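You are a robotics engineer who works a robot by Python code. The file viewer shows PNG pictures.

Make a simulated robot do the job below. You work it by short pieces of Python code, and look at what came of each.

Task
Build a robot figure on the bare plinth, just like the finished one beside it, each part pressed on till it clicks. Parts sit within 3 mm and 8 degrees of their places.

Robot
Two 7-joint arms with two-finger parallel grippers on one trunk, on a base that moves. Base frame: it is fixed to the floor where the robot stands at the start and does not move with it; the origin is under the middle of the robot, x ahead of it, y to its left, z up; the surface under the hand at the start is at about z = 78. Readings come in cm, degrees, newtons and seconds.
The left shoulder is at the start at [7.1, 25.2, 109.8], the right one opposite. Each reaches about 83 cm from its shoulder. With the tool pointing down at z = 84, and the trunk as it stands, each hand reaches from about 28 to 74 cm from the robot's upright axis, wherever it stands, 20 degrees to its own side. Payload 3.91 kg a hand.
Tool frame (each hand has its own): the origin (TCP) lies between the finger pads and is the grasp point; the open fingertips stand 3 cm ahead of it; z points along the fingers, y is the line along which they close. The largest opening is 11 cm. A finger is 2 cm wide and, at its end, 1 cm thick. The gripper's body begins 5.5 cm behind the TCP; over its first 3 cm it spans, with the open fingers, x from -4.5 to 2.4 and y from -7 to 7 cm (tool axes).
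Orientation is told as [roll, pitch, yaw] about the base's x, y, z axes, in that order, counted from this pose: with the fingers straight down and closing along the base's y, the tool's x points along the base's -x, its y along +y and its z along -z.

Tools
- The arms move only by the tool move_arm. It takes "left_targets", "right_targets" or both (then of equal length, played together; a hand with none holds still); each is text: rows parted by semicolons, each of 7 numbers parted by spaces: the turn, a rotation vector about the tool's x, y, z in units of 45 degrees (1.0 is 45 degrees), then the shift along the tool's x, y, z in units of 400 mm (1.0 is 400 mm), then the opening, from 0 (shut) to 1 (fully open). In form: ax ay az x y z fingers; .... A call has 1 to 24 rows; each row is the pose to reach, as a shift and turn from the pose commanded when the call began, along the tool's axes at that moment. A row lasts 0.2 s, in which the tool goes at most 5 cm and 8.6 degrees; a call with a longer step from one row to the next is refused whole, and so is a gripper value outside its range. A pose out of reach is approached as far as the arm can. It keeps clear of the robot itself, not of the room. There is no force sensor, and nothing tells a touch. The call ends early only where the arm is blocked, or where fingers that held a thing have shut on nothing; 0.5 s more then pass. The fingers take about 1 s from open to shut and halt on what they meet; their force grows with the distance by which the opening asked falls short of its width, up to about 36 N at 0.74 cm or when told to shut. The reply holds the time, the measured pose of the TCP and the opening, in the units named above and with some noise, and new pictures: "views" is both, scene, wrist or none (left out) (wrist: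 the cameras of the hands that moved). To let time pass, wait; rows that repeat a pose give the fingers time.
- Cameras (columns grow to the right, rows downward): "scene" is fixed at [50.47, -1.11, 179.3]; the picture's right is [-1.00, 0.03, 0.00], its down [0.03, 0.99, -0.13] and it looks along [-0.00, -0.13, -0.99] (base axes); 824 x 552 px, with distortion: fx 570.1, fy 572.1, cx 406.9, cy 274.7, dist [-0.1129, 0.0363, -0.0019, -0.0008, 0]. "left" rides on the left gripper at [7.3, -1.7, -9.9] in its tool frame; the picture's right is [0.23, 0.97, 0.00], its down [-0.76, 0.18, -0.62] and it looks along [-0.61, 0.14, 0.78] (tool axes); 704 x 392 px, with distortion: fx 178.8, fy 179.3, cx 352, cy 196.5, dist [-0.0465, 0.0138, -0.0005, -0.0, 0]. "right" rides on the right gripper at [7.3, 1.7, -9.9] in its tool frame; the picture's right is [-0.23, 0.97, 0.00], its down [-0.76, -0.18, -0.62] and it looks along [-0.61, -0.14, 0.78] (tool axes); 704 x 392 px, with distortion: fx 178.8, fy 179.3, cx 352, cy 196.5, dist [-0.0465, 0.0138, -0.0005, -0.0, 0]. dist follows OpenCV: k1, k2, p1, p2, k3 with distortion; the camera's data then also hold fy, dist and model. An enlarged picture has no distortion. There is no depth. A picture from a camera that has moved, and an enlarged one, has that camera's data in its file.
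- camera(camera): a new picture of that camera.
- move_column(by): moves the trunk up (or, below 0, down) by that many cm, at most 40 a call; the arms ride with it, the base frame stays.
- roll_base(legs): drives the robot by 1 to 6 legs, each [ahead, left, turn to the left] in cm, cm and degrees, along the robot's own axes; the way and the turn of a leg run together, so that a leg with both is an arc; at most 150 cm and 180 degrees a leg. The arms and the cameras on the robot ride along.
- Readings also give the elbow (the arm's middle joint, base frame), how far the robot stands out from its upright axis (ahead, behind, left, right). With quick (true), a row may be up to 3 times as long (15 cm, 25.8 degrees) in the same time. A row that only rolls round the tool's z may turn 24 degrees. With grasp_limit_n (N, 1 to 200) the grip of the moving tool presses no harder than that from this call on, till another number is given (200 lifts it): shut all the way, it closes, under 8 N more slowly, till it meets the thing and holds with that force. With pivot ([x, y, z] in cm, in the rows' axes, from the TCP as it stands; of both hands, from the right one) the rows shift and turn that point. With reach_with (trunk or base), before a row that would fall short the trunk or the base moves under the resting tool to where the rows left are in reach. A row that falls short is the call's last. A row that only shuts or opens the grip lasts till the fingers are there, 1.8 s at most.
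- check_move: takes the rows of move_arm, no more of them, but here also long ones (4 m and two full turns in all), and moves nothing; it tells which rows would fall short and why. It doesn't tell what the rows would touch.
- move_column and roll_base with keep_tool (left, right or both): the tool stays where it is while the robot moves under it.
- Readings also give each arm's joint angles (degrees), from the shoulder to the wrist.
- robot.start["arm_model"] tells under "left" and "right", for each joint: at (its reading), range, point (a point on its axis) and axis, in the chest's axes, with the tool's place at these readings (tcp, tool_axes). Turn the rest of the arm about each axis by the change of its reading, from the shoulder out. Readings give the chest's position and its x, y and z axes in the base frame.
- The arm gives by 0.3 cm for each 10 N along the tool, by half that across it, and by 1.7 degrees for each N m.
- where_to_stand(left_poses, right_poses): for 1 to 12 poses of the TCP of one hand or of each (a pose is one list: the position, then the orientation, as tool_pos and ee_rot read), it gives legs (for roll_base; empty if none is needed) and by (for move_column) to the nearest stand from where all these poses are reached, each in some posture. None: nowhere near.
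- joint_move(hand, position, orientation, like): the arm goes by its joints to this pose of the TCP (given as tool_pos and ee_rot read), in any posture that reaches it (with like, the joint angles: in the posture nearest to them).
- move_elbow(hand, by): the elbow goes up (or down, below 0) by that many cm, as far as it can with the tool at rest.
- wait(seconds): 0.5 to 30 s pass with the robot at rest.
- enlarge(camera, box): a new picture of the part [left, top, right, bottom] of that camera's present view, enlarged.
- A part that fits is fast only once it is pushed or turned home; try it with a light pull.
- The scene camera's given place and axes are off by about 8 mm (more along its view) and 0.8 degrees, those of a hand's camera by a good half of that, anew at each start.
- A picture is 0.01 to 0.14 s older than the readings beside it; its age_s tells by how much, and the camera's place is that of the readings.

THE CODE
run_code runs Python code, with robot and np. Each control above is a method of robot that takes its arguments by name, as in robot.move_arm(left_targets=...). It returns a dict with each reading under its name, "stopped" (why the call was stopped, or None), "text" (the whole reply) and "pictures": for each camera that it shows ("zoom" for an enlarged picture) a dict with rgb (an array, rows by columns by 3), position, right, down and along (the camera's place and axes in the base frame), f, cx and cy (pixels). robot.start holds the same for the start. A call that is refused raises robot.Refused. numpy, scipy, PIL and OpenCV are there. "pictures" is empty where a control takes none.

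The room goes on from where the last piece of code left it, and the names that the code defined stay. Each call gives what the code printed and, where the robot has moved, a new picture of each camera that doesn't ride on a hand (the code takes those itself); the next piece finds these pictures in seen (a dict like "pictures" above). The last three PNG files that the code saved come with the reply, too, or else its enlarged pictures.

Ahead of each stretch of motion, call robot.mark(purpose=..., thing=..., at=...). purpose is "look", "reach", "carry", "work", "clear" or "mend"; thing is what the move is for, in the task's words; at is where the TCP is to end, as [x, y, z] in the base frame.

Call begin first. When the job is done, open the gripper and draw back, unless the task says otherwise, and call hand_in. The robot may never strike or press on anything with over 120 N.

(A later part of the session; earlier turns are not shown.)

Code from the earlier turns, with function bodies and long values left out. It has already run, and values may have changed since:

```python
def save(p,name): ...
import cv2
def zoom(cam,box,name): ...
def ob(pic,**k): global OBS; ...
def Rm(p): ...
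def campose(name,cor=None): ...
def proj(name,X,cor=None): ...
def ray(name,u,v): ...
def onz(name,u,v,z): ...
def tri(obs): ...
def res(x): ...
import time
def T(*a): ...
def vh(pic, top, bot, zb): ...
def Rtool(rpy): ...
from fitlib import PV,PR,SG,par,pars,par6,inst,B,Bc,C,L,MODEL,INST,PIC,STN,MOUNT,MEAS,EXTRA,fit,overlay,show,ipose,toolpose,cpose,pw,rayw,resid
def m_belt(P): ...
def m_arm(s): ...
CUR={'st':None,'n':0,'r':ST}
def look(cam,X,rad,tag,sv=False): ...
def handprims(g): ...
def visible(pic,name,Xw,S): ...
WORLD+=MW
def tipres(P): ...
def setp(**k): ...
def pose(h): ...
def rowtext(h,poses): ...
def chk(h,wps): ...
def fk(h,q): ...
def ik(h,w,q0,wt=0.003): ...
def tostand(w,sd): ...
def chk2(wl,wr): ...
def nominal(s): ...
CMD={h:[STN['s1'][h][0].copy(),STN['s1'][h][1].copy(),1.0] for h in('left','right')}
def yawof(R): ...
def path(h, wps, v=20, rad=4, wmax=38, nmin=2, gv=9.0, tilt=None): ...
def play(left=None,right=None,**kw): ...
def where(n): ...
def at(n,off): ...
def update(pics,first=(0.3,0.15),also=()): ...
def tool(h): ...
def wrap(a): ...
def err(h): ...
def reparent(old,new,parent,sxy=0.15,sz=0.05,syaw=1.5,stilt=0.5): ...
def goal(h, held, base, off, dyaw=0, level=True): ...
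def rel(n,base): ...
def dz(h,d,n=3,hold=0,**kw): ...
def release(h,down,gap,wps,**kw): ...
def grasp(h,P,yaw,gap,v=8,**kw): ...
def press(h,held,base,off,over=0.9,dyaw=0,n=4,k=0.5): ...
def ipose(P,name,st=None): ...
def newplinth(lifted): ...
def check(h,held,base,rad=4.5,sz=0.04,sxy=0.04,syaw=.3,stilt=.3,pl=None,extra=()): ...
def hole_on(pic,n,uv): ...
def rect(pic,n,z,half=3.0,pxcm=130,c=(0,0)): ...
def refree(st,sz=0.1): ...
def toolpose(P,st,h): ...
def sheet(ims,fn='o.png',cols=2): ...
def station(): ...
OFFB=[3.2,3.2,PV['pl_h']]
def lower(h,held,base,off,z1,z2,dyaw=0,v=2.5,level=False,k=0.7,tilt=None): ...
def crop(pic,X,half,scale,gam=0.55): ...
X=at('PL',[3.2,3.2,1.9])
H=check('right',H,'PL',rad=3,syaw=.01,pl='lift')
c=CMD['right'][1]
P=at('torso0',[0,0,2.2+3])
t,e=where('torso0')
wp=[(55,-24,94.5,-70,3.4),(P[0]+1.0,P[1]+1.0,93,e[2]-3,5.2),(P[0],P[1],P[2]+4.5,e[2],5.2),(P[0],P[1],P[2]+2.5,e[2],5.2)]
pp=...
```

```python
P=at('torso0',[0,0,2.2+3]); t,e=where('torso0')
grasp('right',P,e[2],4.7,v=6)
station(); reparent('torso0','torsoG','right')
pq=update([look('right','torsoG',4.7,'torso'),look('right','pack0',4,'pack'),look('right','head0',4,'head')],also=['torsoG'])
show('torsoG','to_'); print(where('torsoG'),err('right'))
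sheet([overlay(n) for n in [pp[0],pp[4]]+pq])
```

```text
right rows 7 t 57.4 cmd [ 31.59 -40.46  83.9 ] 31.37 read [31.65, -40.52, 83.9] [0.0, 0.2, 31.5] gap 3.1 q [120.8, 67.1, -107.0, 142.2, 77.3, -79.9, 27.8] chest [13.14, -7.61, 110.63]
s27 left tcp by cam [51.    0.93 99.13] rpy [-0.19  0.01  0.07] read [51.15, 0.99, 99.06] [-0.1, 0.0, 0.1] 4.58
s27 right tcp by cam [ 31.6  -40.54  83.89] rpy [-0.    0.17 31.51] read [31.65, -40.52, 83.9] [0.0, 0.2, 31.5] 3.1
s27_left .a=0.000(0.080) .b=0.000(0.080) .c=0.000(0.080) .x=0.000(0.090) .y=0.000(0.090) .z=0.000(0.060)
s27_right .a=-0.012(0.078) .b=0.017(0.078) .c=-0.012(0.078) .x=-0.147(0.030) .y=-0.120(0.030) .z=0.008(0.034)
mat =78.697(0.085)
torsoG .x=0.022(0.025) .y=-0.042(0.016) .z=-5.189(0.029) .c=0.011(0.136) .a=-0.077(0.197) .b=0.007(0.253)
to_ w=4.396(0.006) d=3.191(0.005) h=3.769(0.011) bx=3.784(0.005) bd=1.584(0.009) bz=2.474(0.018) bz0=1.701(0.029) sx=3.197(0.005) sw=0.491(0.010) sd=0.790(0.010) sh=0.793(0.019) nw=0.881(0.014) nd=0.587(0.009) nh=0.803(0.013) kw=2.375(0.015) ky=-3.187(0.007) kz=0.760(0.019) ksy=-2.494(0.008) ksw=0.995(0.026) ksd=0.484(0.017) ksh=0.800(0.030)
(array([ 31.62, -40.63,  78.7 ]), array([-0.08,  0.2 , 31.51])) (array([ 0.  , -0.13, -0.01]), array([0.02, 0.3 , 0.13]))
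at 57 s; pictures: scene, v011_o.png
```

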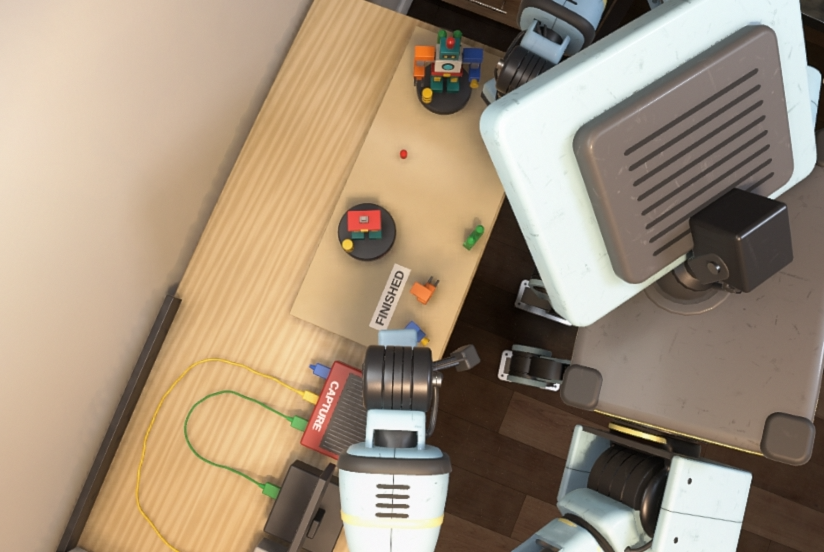

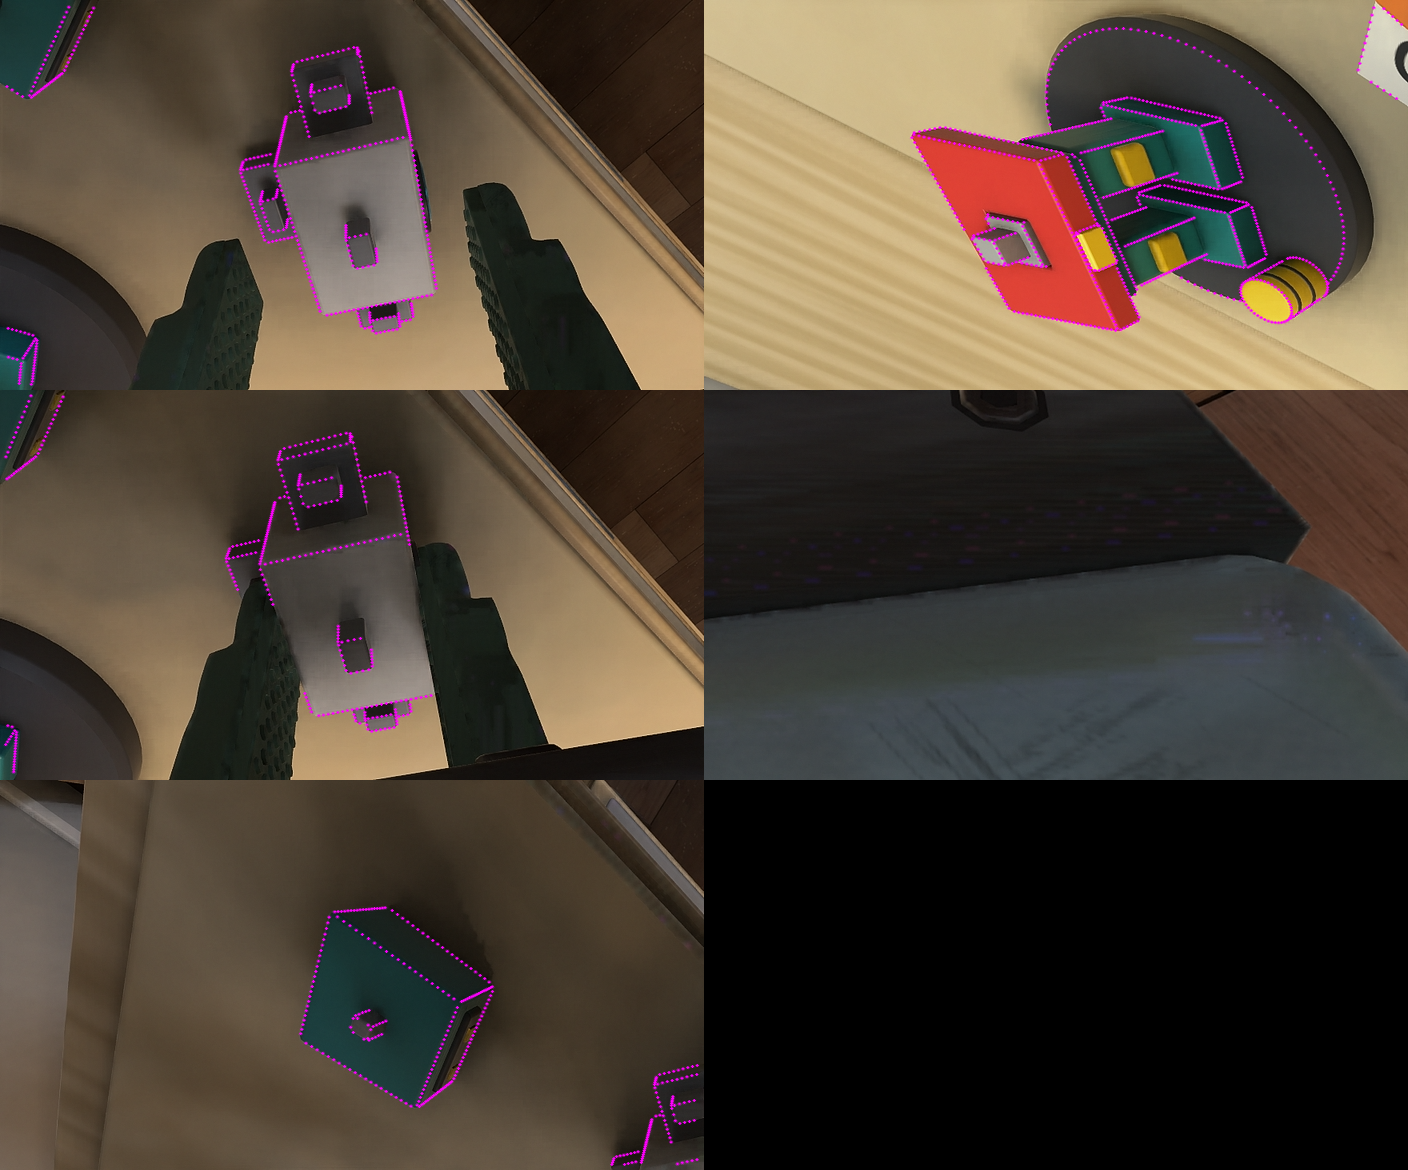

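```python
OFFT=[0,0,7.14]
P,e=goal('right','torsoG','legs',np.add(OFFT,[0,0,1.4]),level=False); c=CMD['right'][1]; P[1]-=0.12; print(P,e)
robot.mark(purpose='carry',thing='torso',at=[P[0],P[1],P[2]-1.4])
play(right=path('right',[(c[0],c[1]+0.2,c[2]+5,31,0),(P[0]-7,P[1]-4.7,P[2]+1.8,e[2]+5,0),(P[0],P[1],P[2]+1.8,e[2],0),(*P,e[2],0)],v=17,rad=[2.4,3,1.5],tilt=(0,-0.15)))
H=check('right','torsoG','legs',rad=4.7,sxy=.06,sz=.06)
```

```text
[ 56.55 -23.63  94.05] [-0.02 -0.11  0.36]
right rows 14 t 60.5 cmd [ 56.55 -23.63  94.05] 0.36 read [56.6, -23.65, 93.97] [-0.1, -0.3, 0.6] gap 3.07 q [128.4, 15.5, -95.6, 88.9, 98.0, -86.8, 55.2] chest [13.19, -7.45, 110.7]
s28 left tcp by cam [50.99  0.91 99.13] rpy [-0.19  0.01  0.05] read [51.14, 0.99, 99.05] [-0.1, 0.0, 0.1] 4.58
s28 right tcp by cam [ 56.44 -23.77  94.14] rpy [-0.17 -0.12  0.53] read [56.6, -23.65, 93.97] [-0.1, -0.3, 0.6] 3.07
s28_left .a=0.101(0.045) .b=-0.088(0.044) .c=-0.008(0.026) .x=0.045(0.023) .y=0.092(0.021) .z=-0.045(0.025)
s28_right .a=0.091(0.052) .b=0.036(0.050) .c=0.091(0.035) .x=-0.045(0.022) .y=0.070(0.022) .z=-0.057(0.020)
mat =78.700(0.085)
torsoh12. x=0.026(0.015) y=-0.035(0.012) z=-5.199(0.022) c=0.015(0.102) a=-0.045(0.136) b=-0.174(0.132)
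REL ([0.007, 0.015, 8.567], array([-0.01, -0.23,  0.17])) ERR (array([-0.02,  0.  ,  0.03]), array([-0.07,  0.07,  0.26]))
at 61 s; pictures: scene, v012_o2.png
```

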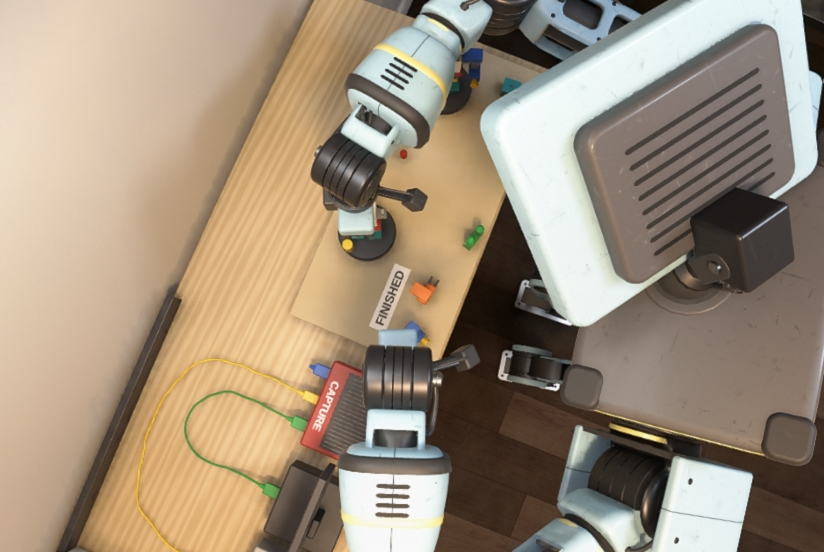

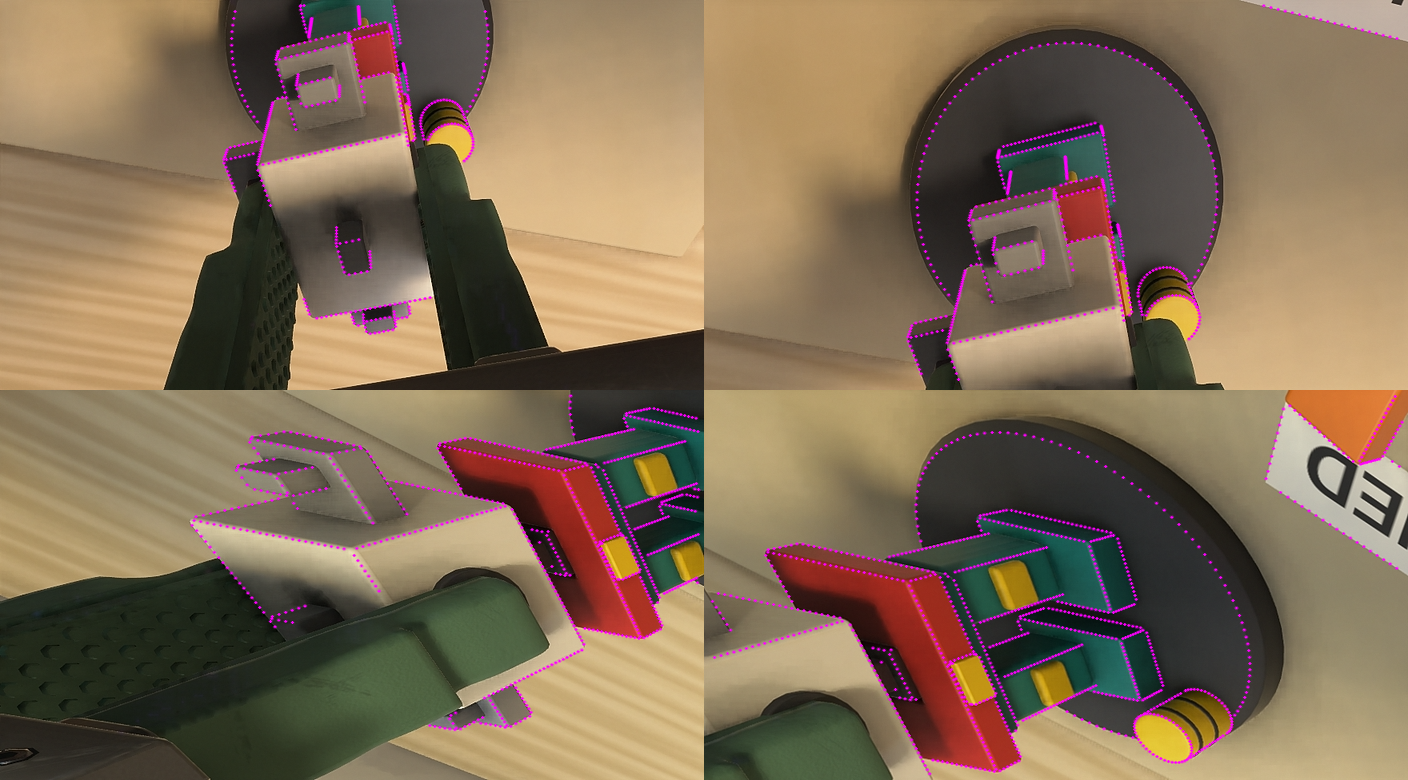

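```python
robot.mark(purpose='work',thing='torso: press home on the legs',at=list(tool('right')[0]-[0,0,1.43]))
lower('right',H,'legs',OFFT,1.2,0.25)
H=check('right',H,'legs',rad=4.7,sz=0.08)
d=np.subtract(rel(H,'legs')[0],OFFT)
if d[2]<0.55 and max(abs(d[:2]))<0.08:
    press('right',H,'legs',OFFT,over=0.9-max(0,err('right')[0][2]),n=3)
    H=check('right',H,'legs',rad=4.7,sz=0.1)
```

```text
right rows 5 t 61.9 cmd [ 56.54 -23.64  92.88] 0.25 read [56.57, -23.69, 92.84] [0.0, -0.2, 0.2] gap 3.07 q [127.3, 15.6, -96.1, 89.2, 97.0, -85.9, 55.8] chest [13.19, -7.44, 110.7]
s29 left tcp by cam [51.    0.94 99.13] rpy [-0.2   0.02  0.07] read [51.15, 1.0, 99.05] [-0.1, 0.0, 0.1] 4.58
s29 right tcp by cam [ 56.41 -23.62  92.88] rpy [ 0.03 -0.12  0.28] read [56.57, -23.69, 92.84] [0.0, -0.2, 0.2] 3.07
s29_left .a=0.088(0.044) .b=-0.063(0.044) .c=0.002(0.025) .x=0.048(0.022) .y=0.088(0.021) .z=-0.045(0.025)
s29_right .a=0.005(0.050) .b=0.019(0.051) .c=-0.080(0.035) .x=-0.007(0.021) .y=-0.126(0.021) .z=0.007(0.021)
mat =78.701(0.085)
torsoh13. x=0.049(0.015) y=-0.045(0.012) z=-5.226(0.023) c=0.044(0.102) a=-0.100(0.141) b=-0.388(0.149)
REL ([0.047, -0.034, 7.336], array([ 0.05, -0.46, -0.22])) ERR (array([-0.  , -0.04,  0.  ]), array([ 0.04,  0.04, -0.04]))
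right rows 3 t 62.7 cmd [ 56.52 -23.63  91.78] 0.25 read [56.64, -23.58, 92.68] [0.1, -0.1, 0.1] gap 3.07 q [126.8, 15.4, -96.1, 88.7, 96.8, -85.9, 55.6] chest [13.03, -7.54, 110.76]
s30 left tcp by cam [51.    0.96 99.04] rpy [-0.17 -0.11  0.02] read [50.99, 1.06, 99.03] [-0.1, -0.1, 0.1] 4.58
s30 right tcp by cam [ 56.38 -23.74  92.52] rpy [0.08 0.11 0.08] read [56.64, -23.58, 92.68] [0.1, -0.1, 0.1] 3.07
s30_left .a=0.025(0.044) .b=-0.015(0.043) .c=0.030(0.024) .x=-0.035(0.022) .y=0.047(0.021) .z=0.043(0.025)
s30_right .a=0.035(0.048) .b=-0.012(0.050) .c=0.018(0.034) .x=0.013(0.021) .y=0.009(0.020) .z=0.086(0.019)
mat =78.698(0.085)
torsoh14. x=0.036(0.014) y=-0.040(0.012) z=-5.203(0.022) c=0.040(0.098) a=-0.085(0.135) b=-0.307(0.132)
REL ([0.009, 0.001, 7.094], array([ 0.16, -0.16, -0.31])) ERR (array([ 0.01, -0.03,  0.83]), array([ 0.11,  0.25, -0.14]))
at 63 s; pictures: scene, v013_o2.png, v014_o2.png
```

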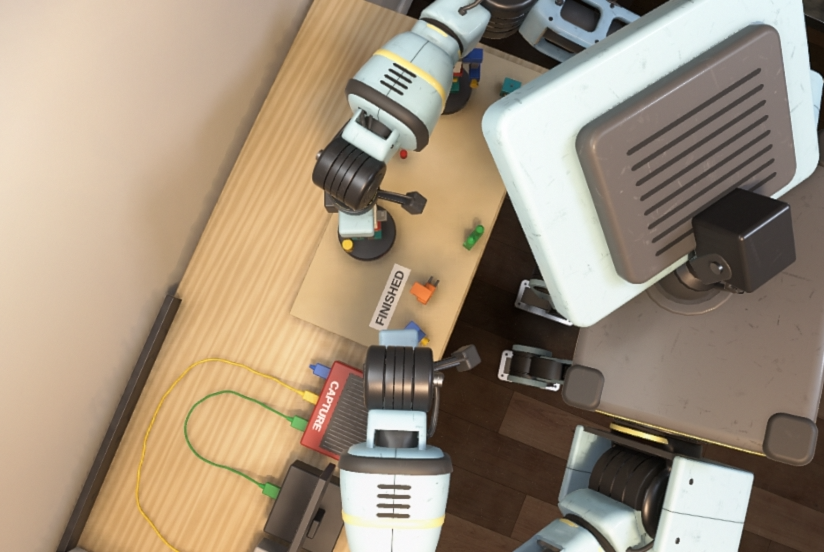

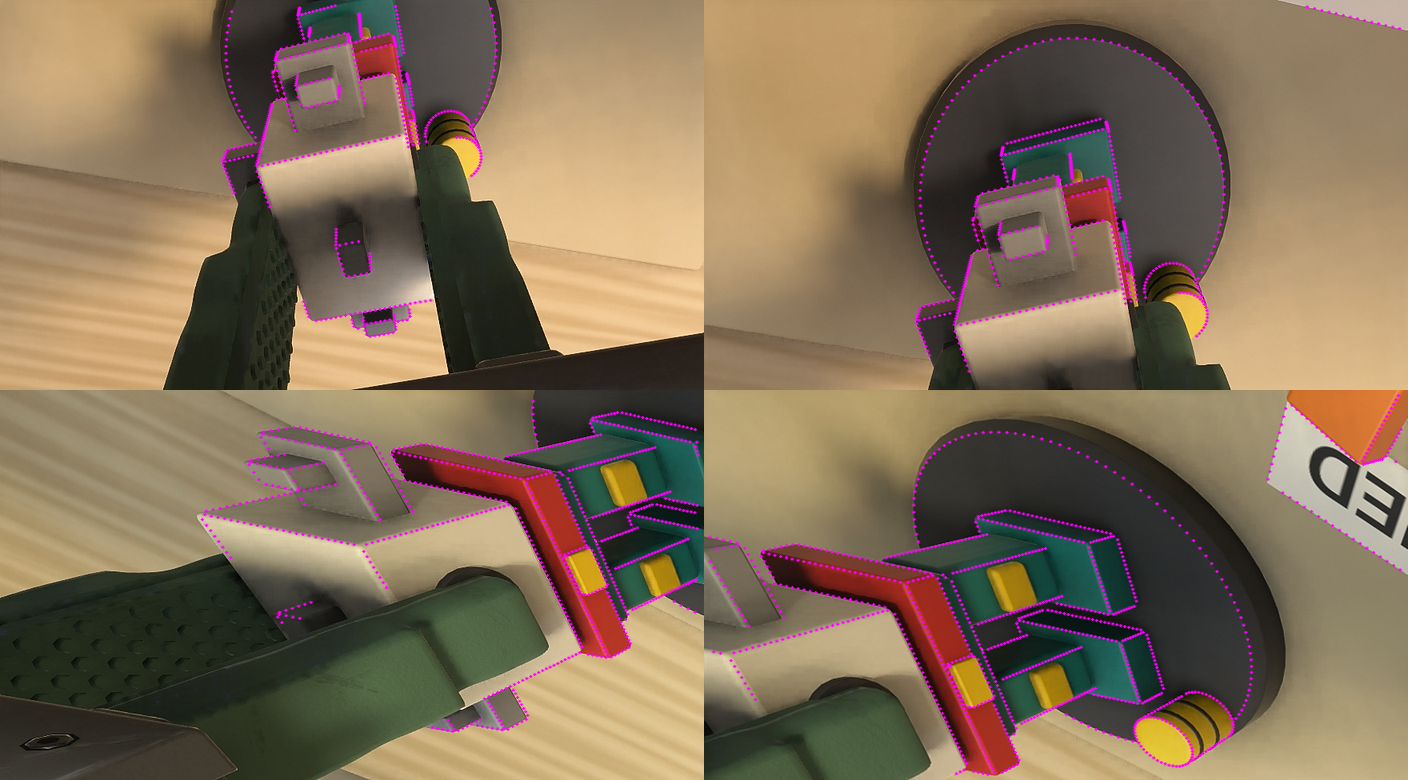

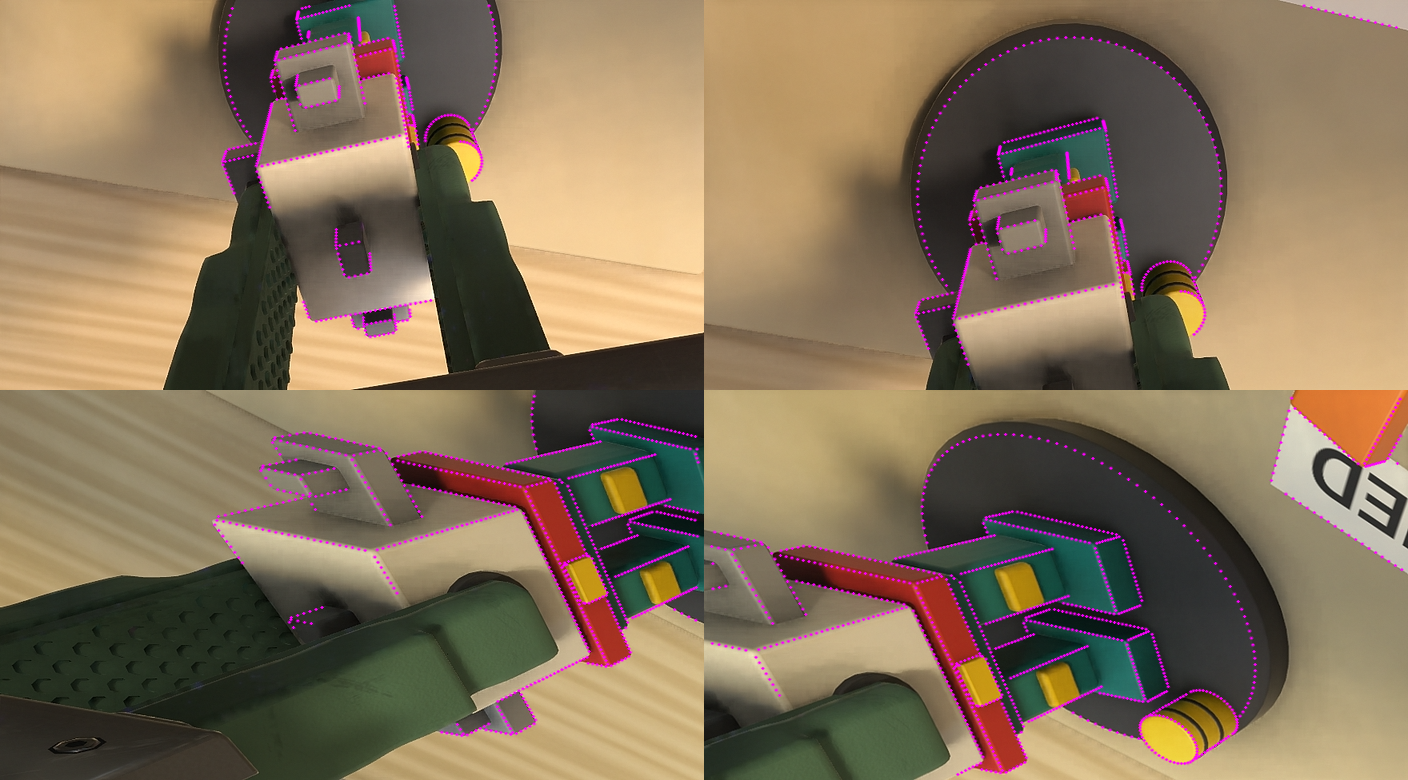

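```python
robot.mark(purpose='work',thing='torso: check with a light pull',at=list(tool('right')[0]))
dz('right',0.83+0.23,3)
H=check('right',H,'legs',rad=4.7,pl='lift')
show('pk_','pack0')
sheet([overlay(n) for n in('s9_r_pack','s1_r_pack0','L_pack','s0_r_pack0')])
```

```text
right rows 3 t 63.5 cmd [ 56.52 -23.63  92.84] 0.25 read [56.63, -23.58, 92.71] [0.0, -0.1, 0.1] gap 3.07 q [126.9, 15.6, -95.9, 89.1, 96.7, -86.1, 55.9] chest [13.22, -7.56, 110.69]
s31 left tcp by cam [51.04  0.85 99.  ] rpy [-0.21 -0.03  0.  ] read [51.1, 0.88, 99.12] [-0.1, 0.0, 0.1] 4.58
s31 right tcp by cam [ 56.38 -23.74  92.58] rpy [-0.05  0.01  0.1 ] read [56.63, -23.58, 92.71] [0.0, -0.1, 0.1] 3.07
s31_left .a=0.060(0.052) .b=-0.033(0.050) .c=0.009(0.039) .x=0.040(0.024) .y=0.143(0.023) .z=0.031(0.027)
s31_right .a=0.028(0.058) .b=0.003(0.055) .c=0.004(0.043) .x=-0.004(0.023) .y=0.006(0.024) .z=0.082(0.021)
mat =78.697(0.085)
torsoh15. x=0.035(0.014) y=-0.039(0.011) z=-5.207(0.020) c=0.043(0.098) a=-0.069(0.134) b=-0.266(0.130)
plinth_s31. x=56.584(0.031) y=-23.731(0.031) z=0.044(0.018) c=0.434(0.164) a=-0.250(0.074) b=-0.221(0.084)
REL ([0.011, -0.002, 7.102], array([ 0.29,  0.02, -0.3 ])) ERR (array([-0.  , -0.03, -0.18]), array([-0.02,  0.16, -0.14]))
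pk_ w=3.985(0.018) d=1.582(0.007) h=1.925(0.044) x=1.250(0.005) r=0.744(0.004) h1=4.351(0.200) h2=4.977(0.017) r2=0.298(0.004) y=0.001(0.005)
pack0 .x=37.739(0.032) .y=-21.567(0.033) .c=50.010(0.104)
at 64 s; pictures: scene, v015_o2.png, v016_o.png
```

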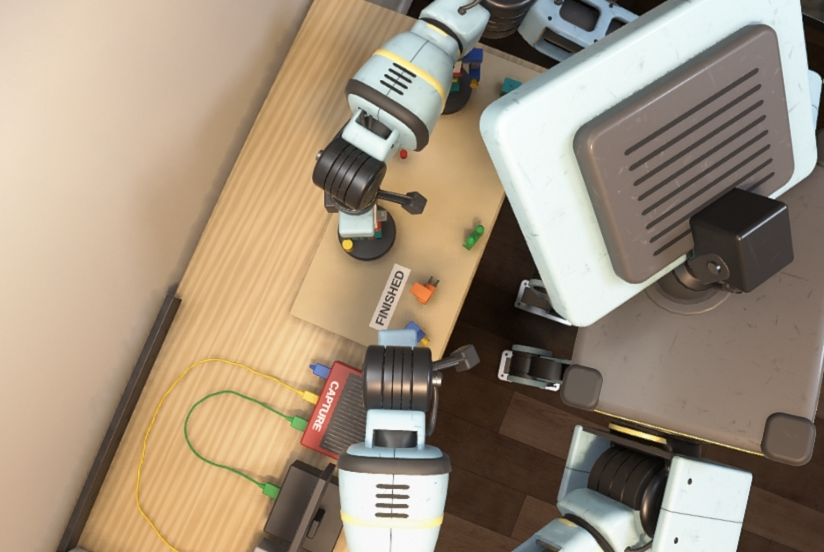

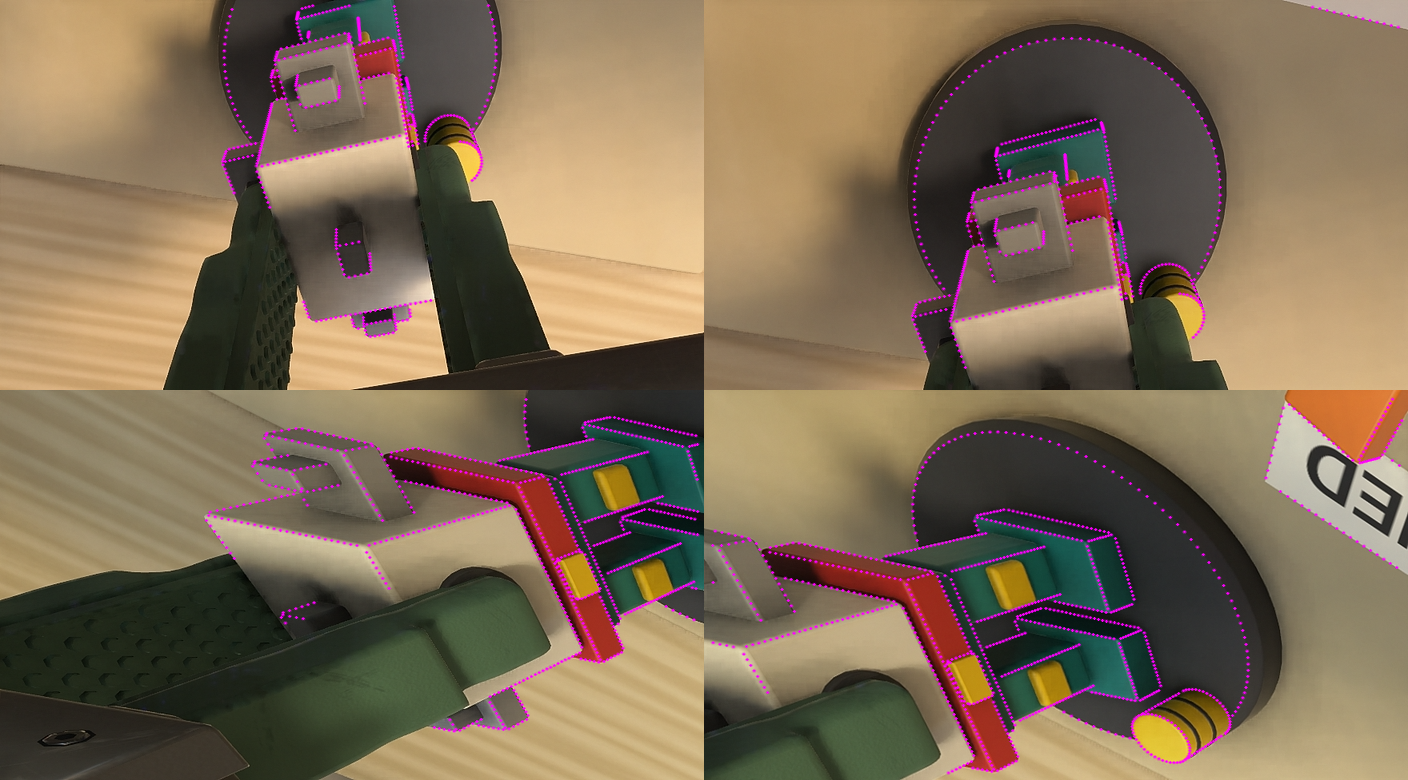

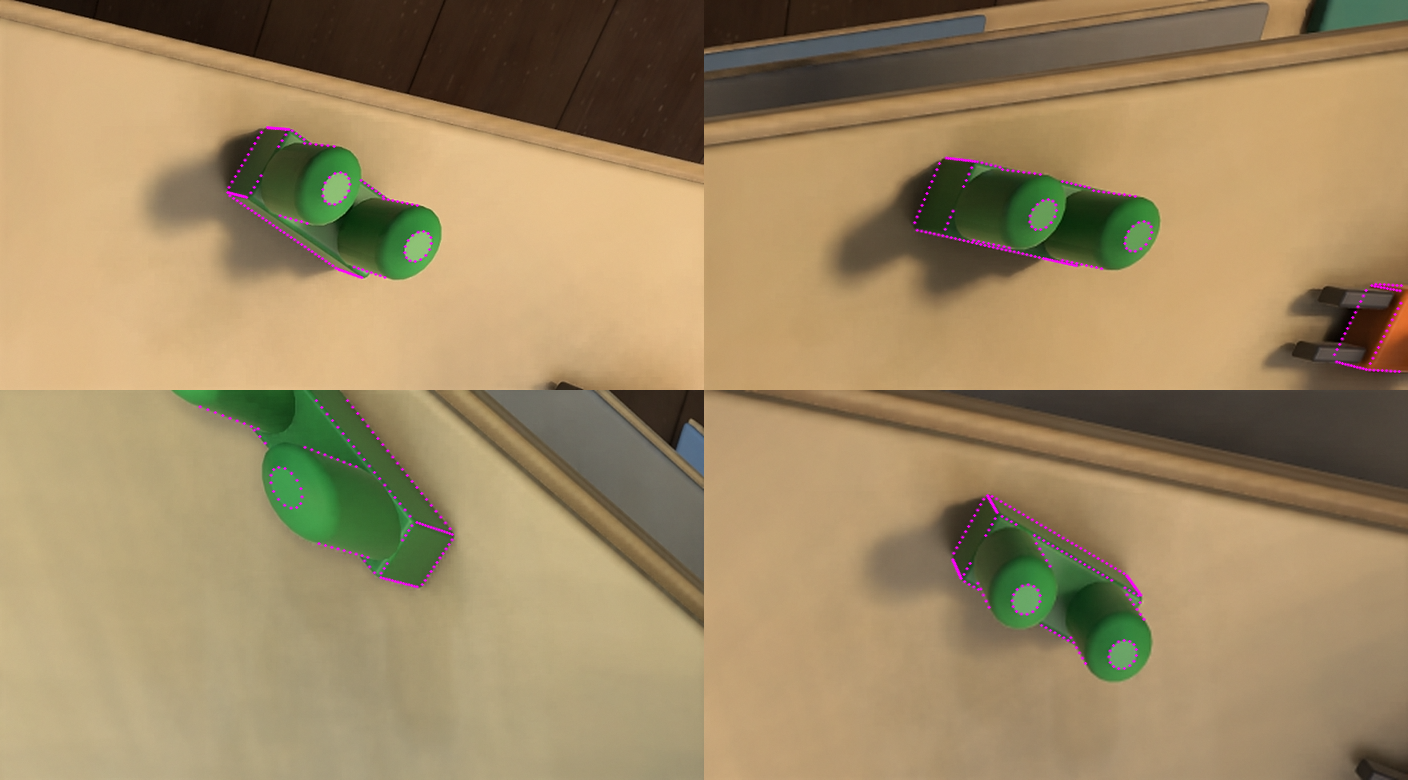

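```python
c=CMD['right'][1]; P=at('pack0',[0,-0.35,1.4+3]); t,e=where('pack0'); y=e[2]-90
robot.mark(purpose='clear',thing='torso',at=[c[0],c[1],96.5])
play(right=release('right',0.22,4.6,[(c[0],c[1],96.3,0.25,4.8)],v=14))
robot.mark(purpose='reach',thing='green backpack',at=list(P))
play(right=path('right',[(c[0]-4,c[1]+.4,96.8,-8,5),(P[0]+0.5,P[1],94,y,6.2),(P[0],P[1],P[2]+5.5,y,6.2),(P[0],P[1],P[2]+3.5,y,6.2)],rad=[2,3,1],tilt=(0,-.1)))
station(); newplinth(False)
inst('torso','torso',0,0,7.1,0,'legs',sxy=0.04,sz=0.06,syaw=1,stilt=.3); WORLD[WORLD.index(H)]='torso'
pp=update([look('right','pack0',4,'pack'),look('left',at('legs',[0,0,6]),7.5,'fig'),look('scene',at('legs',[0,0,6]),6.5,'fig'),look('right','ant0',3.5,'ant'),look('right','orange0',4,'or'),look('right','label',6,'label'),look('left','label',6,'label')],also=[CUR['pl'],'torso'])
show(CUR['pl']+'.','torso.','belt.','pack0'); print(tool('right'),err('right'))
sheet([overlay(n) for n in pp[:4]])
```

```text
right rows 5 t 65.3 cmd [ 56.52 -23.63  96.3 ] 0.25 read [56.65, -23.57, 96.37] [-0.1, -0.2, 0.1] gap 4.58 q [130.3, 15.4, -94.3, 88.4, 99.8, -88.7, 55.4] chest [13.2, -7.55, 110.74]
right rows 10 t 67.7 cmd [ 38.01 -21.79  86.6 ] -39.99 read [38.04, -21.87, 86.63] [-0.2, -0.2, -39.9] gap 6.21 q [126.3, 23.9, -104.8, 130.0, 86.7, -77.1, 128.7] chest [12.97, -7.49, 111.06]
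s32 left tcp by cam [51.01  0.86 98.99] rpy [-0.23 -0.05 -0.01] read [51.08, 0.88, 99.13] [-0.1, 0.0, 0.1] 4.58
s32 right tcp by cam [ 37.85 -22.03  86.7 ] rpy [ -0.22  -0.19 -39.83] read [38.04, -21.87, 86.63] [-0.2, -0.2, -39.9] 6.21
s32_left .a=0.038(0.049) .b=-0.020(0.046) .c=0.059(0.028) .x=0.032(0.023) .y=0.156(0.022) .z=0.044(0.027)
s32_right .a=0.006(0.047) .b=0.051(0.044) .c=-0.017(0.035) .x=0.011(0.021) .y=0.140(0.020) .z=0.009(0.017)
mat =78.699(0.085)
plinth_s32. x=56.617(0.029) y=-23.749(0.030) c=0.436(0.191)
torso. x=0.004(0.009) y=0.007(0.012) z=7.112(0.019) c=-0.322(0.192) a=0.010(0.163) b=0.034(0.126)
belt. x=0.002(0.004) y=0.110(0.006) z=6.012(0.009) c=-0.129(0.100) a=-0.182(0.121) b=0.078(0.110)
pack0 .x=37.736(0.032) .y=-21.574(0.032) .c=50.029(0.101)
(array([ 38.  , -21.82,  86.71]), array([ -0.25,  -0.15, -39.85])) (array([-0.  , -0.03,  0.11]), array([-0.25, -0.05,  0.14]))
at 68 s; pictures: scene, v017_o.png
```

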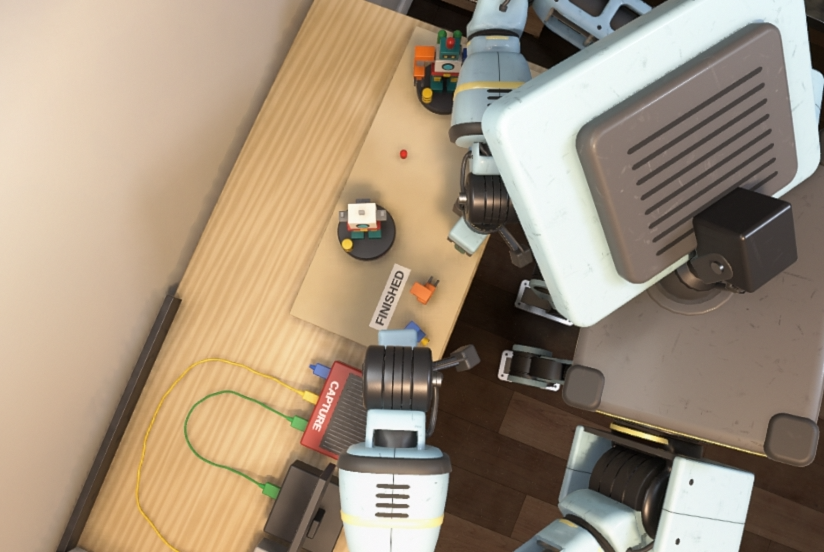

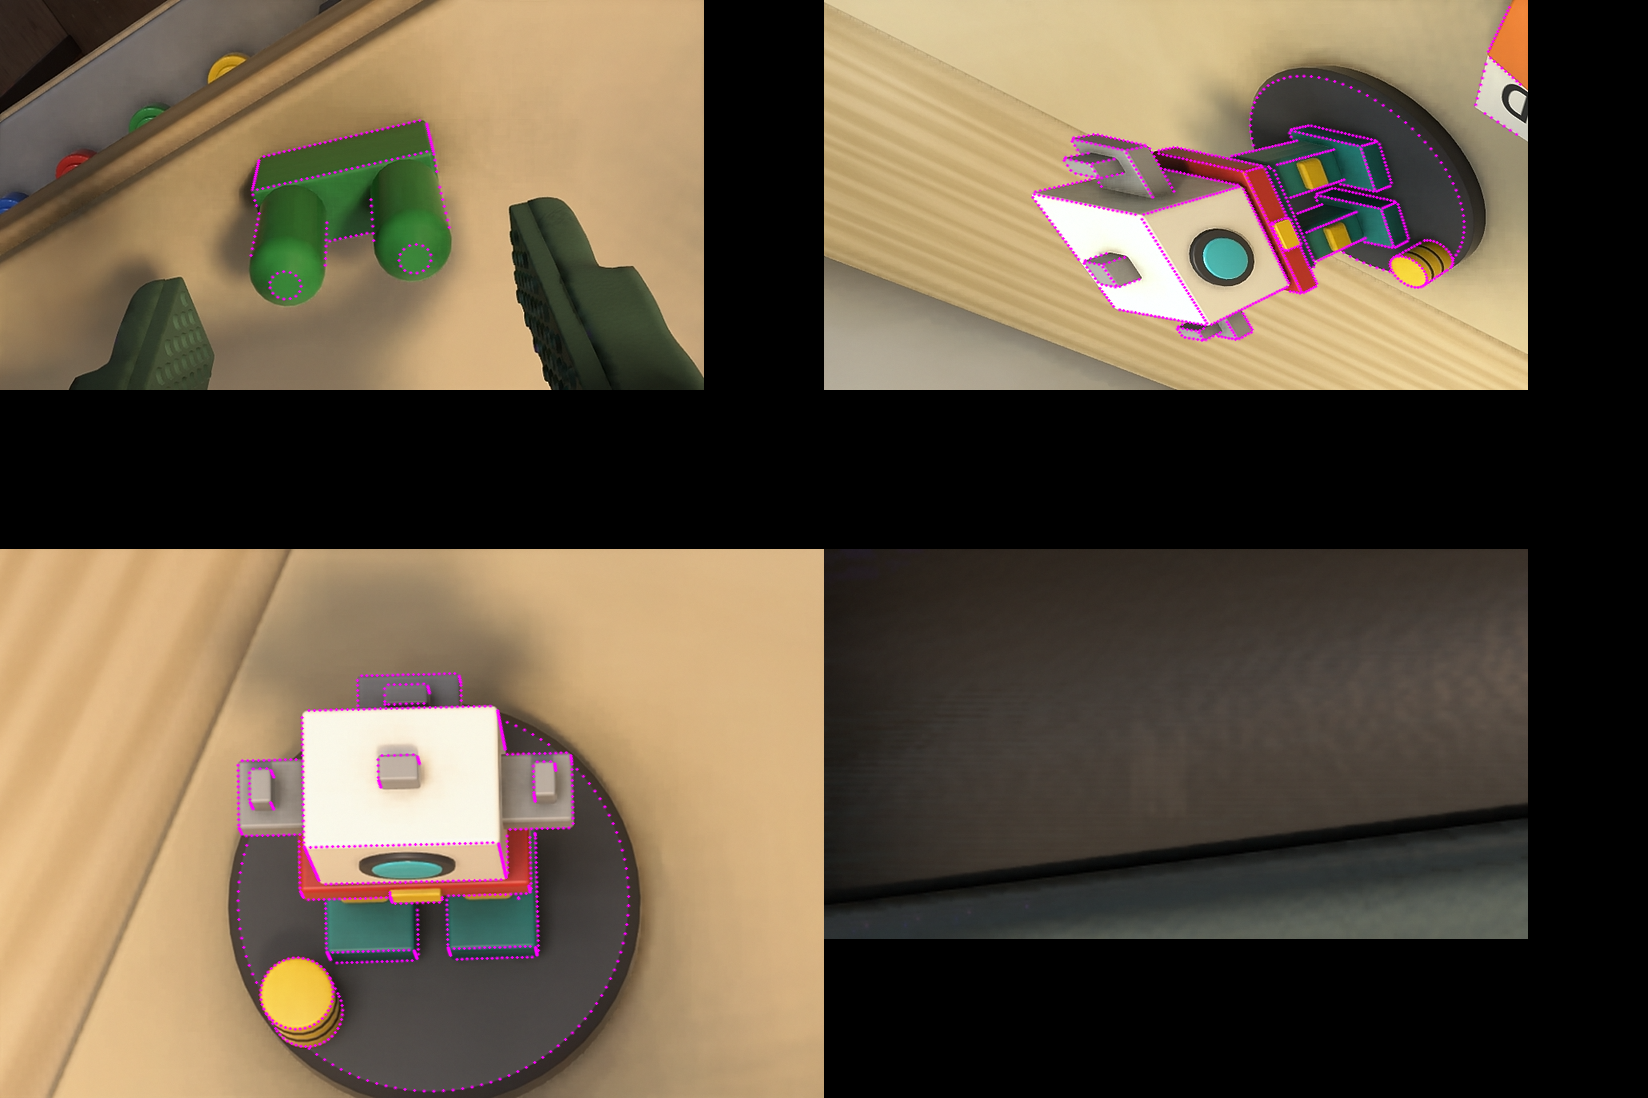

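```python
P=at('pack0',[0,-0.35,1.4+3]); t,e=where('pack0')
r=grasp('right',P,e[2]-90,5.6,v=7)
station(); reparent('pack0','packG','right')
pq=update([look('right','packG',4,'pack'),look('right','orange0',4,'or'),look('right','label',6,'label')],also=['packG'])
show('packG'); print(where('packG'),err('right'))
sheet([overlay(n) for n in pq[:2]])
assert 3.6<r['right_finger_gap']<4.1 and abs(PV['packG.x']+0.35)<0.15
OFFP=[0,-2.5,0.8]
P,e=goal('right','packG','torso',np.add(OFFP,[0,-0.2,1.45]),level=False); c=CMD['right'][1]; P[:2]-=[0.1,0.12]; print(P,e)
robot.mark(purpose='carry',thing='green backpack',at=[P[0],P[1]+.2,P[2]-1.45])
play(right=path('right',[(c[0],c[1],c[2]+5,-41,0),(P[0]-7,P[1]-1,P[2]+3,e[2]+8,0),(P[0],P[1]-1.0,P[2]+3,e[2],0),(*P,e[2],0)],v=17,rad=[2.4,3,1.5],tilt=(0,-0.15)))
H=check('right','packG','torso',rad=4.2,sxy=.06,sz=.06)
```

```text
right rows 8 t 70.0 cmd [ 38.01 -21.77  83.04] -40.04 read [37.93, -21.89, 82.98] [0.2, 0.2, -39.8] gap 3.93 q [121.9, 23.3, -108.1, 128.6, 80.6, -75.1, 129.0] chest [12.97, -7.49, 111.06]
s33 left tcp by cam [51.02  0.86 98.99] rpy [-0.22 -0.05  0.01] read [51.08, 0.88, 99.13] [-0.1, 0.0, 0.1] 4.58
s33 right tcp by cam [ 37.85 -21.91  82.86] rpy [  0.11   0.34 -39.95] read [37.93, -21.89, 82.98] [0.2, 0.2, -39.8] 3.93
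s33_left .a=0.000(0.080) .b=0.000(0.080) .c=0.000(0.080) .x=0.000(0.090) .y=0.000(0.090) .z=0.000(0.060)
s33_right .a=-0.013(0.048) .b=-0.038(0.047) .c=0.112(0.051) .x=-0.014(0.026) .y=0.090(0.021) .z=0.144(0.020)
mat =78.698(0.085)
packG .x=-0.324(0.023) .y=-0.039(0.017) .z=-4.210(0.037) .c=90.002(0.446) .a=-0.172(0.213) .b=-0.359(0.263)
(array([ 37.7 , -21.55,  78.8 ]), array([-0.06,  0.05, 50.17])) (array([-0.03,  0.03, -0.04]), array([-0.  ,  0.27,  0.21]))
[ 56.58 -26.94  93.92] [  0.12   0.03 -90.07]
right rows 13 t 73.1 cmd [ 56.58 -26.94  93.92] -90.07 read [56.51, -27.07, 93.94] [0.2, -0.3, -89.9] gap 3.93 q [131.7, 19.4, -100.7, 90.2, 100.9, -83.4, 142.2] chest [13.08, -7.49, 110.89]
s34 left tcp by cam [51.02  0.86 98.99] rpy [-0.22 -0.05 -0.  ] read [51.08, 0.88, 99.13] [-0.1, 0.0, 0.1] 4.58
s34 right tcp by cam [ 56.49 -27.01  93.98] rpy [  0.12  -0.18 -90.12] read [56.51, -27.07, 93.94] [0.2, -0.3, -89.9] 3.93
out of view right label
s34_left .a=0.046(0.043) .b=-0.033(0.040) .c=0.023(0.025) .x=0.031(0.021) .y=0.129(0.020) .z=0.038(0.024)
s34_right .a=-0.009(0.053) .b=-0.023(0.050) .c=0.057(0.057) .x=0.056(0.020) .y=0.082(0.021) .z=-0.051(0.020)
mat =78.700(0.084)
packh16. x=-0.297(0.020) y=-0.040(0.014) z=-4.249(0.024) c=90.019(0.231) a=-0.115(0.172) b=-0.334(0.223)
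REL ([0.042, -2.821, 2.247], array([-0.41, -0.03, -0.14])) ERR (array([0.11, 0.09, 0.  ]), array([ 0.15, -0.04,  0.  ]))
at 73 s; pictures: scene, v018_o.png, v019_o2.png
```

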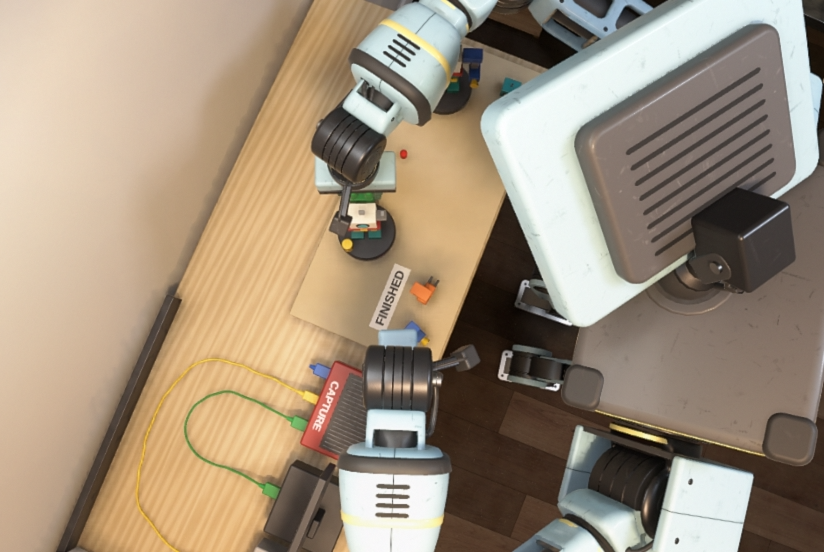

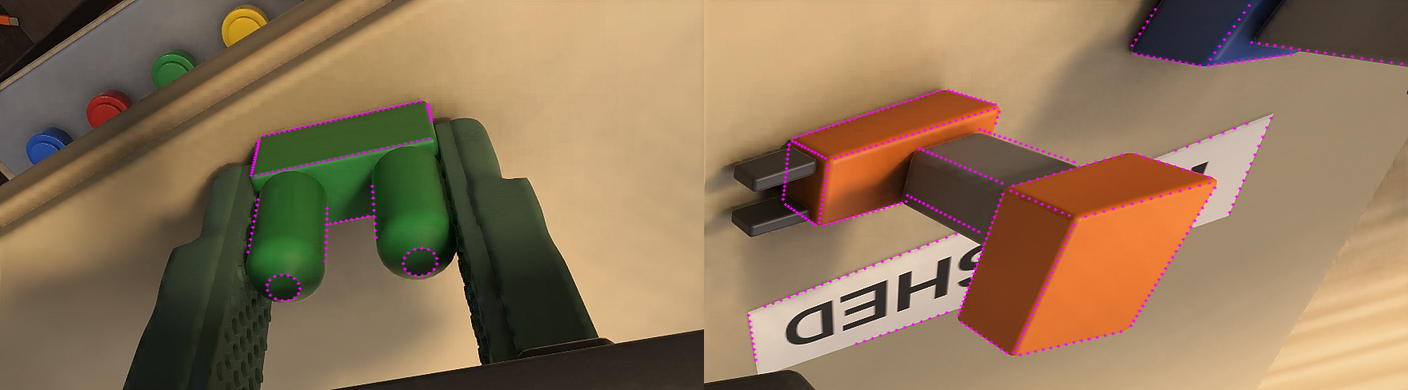

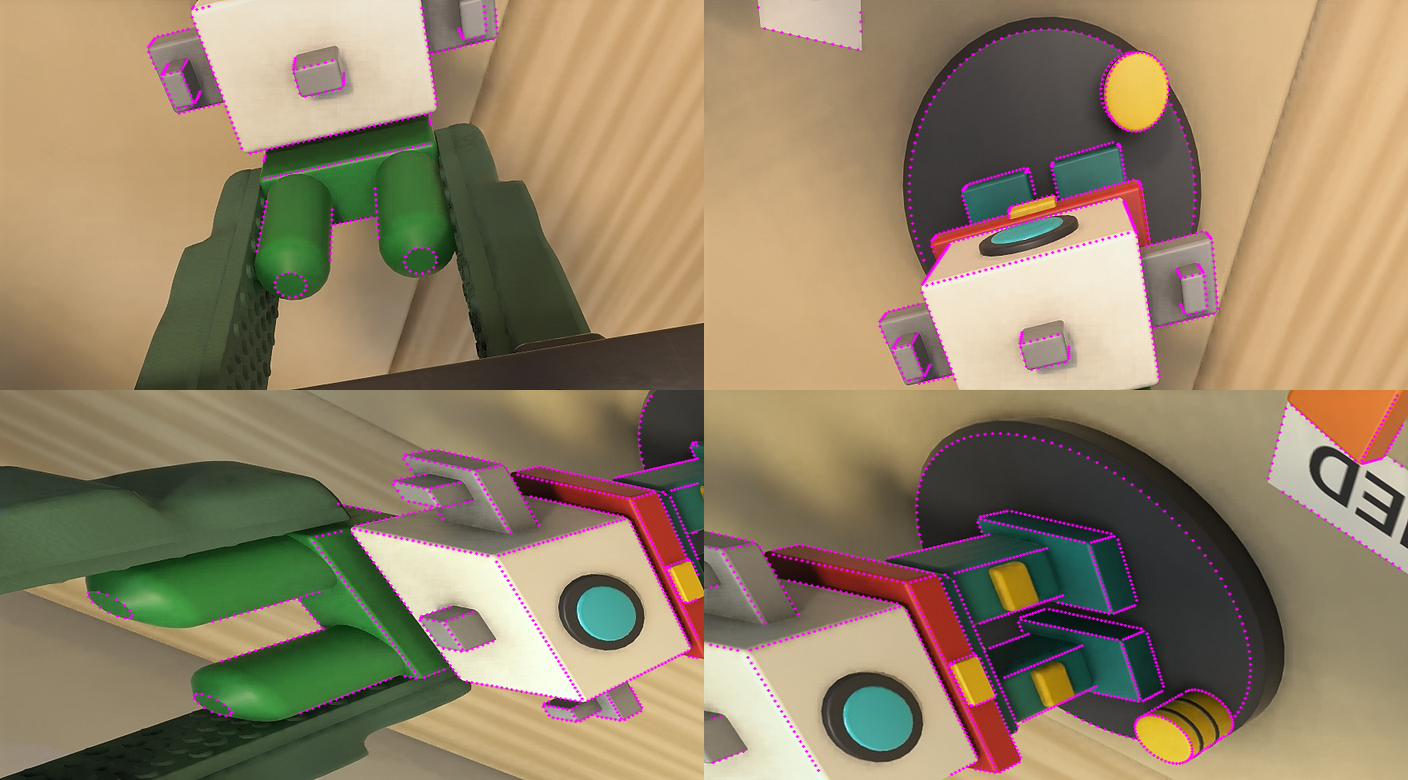

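```python
def seat(h,H,base,OFF,thing,rad,k=0.7,zpre=1.02,tol=0.09,over=0.85,**kw):
    d=np.subtract(rel(H,base)[0],OFF)
    if max(abs(d[:2]))>tol:
        lower(h,H,base,OFF,zpre+0.5*(d[2]-zpre),zpre,k=k)
        H=check(h,H,base,rad=rad,**kw); d=np.subtract(rel(H,base)[0],OFF)
    if max(abs(d[:2]))>0.12: print('NOT LINED UP'); return H
    robot.mark(purpose='work',thing=thing,at=list(tool(h)[0]-[0,0,d[2]]))
    lower(h,H,base,OFF,d[2]-0.12,0.25)
    return check(h,H,base,rad=rad,sz=0.08,**kw)
t0=time.time()
H=seat('right',H,'torso',OFFP,'green backpack: press home on the back bracket',4.2,k=0.85); print(time.time()-t0)
```

```text
right rows 3 t 74.0 cmd [ 56.54 -26.67  93.49] -89.95 read [56.57, -26.54, 93.42] [0.1, -0.2, -89.9] gap 3.93 q [131.2, 19.0, -100.8, 90.2, 100.5, -83.1, 142.6] chest [13.08, -7.5, 110.89]
s35 left tcp by cam [51.02  0.85 98.99] rpy [-0.22 -0.05  0.01] read [51.08, 0.88, 99.13] [-0.1, 0.0, 0.1] 4.58
s35 right tcp by cam [ 56.36 -26.76  93.49] rpy [  0.11  -0.17 -89.97] read [56.57, -26.54, 93.42] [0.1, -0.2, -89.9] 3.93
out of view right label
s35_left .a=0.045(0.042) .b=-0.033(0.038) .c=0.020(0.024) .x=0.036(0.021) .y=0.132(0.020) .z=0.036(0.023)
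s35_right .a=0.000(0.050) .b=-0.014(0.047) .c=-0.014(0.055) .x=0.174(0.019) .y=0.140(0.020) .z=-0.011(0.018)
mat =78.702(0.084)
packh17. x=-0.298(0.018) y=-0.038(0.014) z=-4.251(0.021) c=90.019(0.230) a=-0.068(0.177) b=-0.322(0.209)
REL ([0.045, -2.509, 1.798], array([-0.41, -0.05, -0.08])) ERR (array([ 0.15,  0.13, -0.02]), array([ 0.13, -0.02, -0.04]))
right rows 4 t 74.9 cmd [ 56.51 -26.66  92.75] -89.9 read [56.63, -26.63, 92.68] [0.1, -0.2, -89.9] gap 3.93 q [130.5, 19.0, -101.1, 90.3, 99.9, -82.6, 142.7] chest [13.07, -7.49, 110.89]
s36 left tcp by cam [51.02  0.86 98.99] rpy [-0.22 -0.05  0.  ] read [51.08, 0.88, 99.13] [-0.1, 0.0, 0.1] 4.58
s36 right tcp by cam [ 56.36 -26.73  92.63] rpy [  0.1   -0.16 -89.93] read [56.63, -26.63, 92.68] [0.1, -0.2, -89.9] 3.93
out of view right label
s36_left .a=0.043(0.042) .b=-0.040(0.037) .c=0.017(0.024) .x=0.033(0.020) .y=0.118(0.019) .z=0.030(0.022)
s36_right .a=0.017(0.049) .b=-0.026(0.046) .c=-0.040(0.055) .x=0.153(0.019) .y=0.110(0.019) .z=0.117(0.017)
mat =78.701(0.084)
packh18. x=-0.300(0.018) y=-0.037(0.015) z=-4.247(0.022) c=90.019(0.233) a=-0.050(0.187) b=-0.324(0.205)
REL ([0.026, -2.499, 1.075], array([-0.39, -0.08, -0.07])) ERR (array([ 0.16,  0.12, -0.01]), array([ 0.13,  0.01, -0.07]))
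52.666778564453125
at 75 s; pictures: scene, v020_o2.png, v021_o2.png
```

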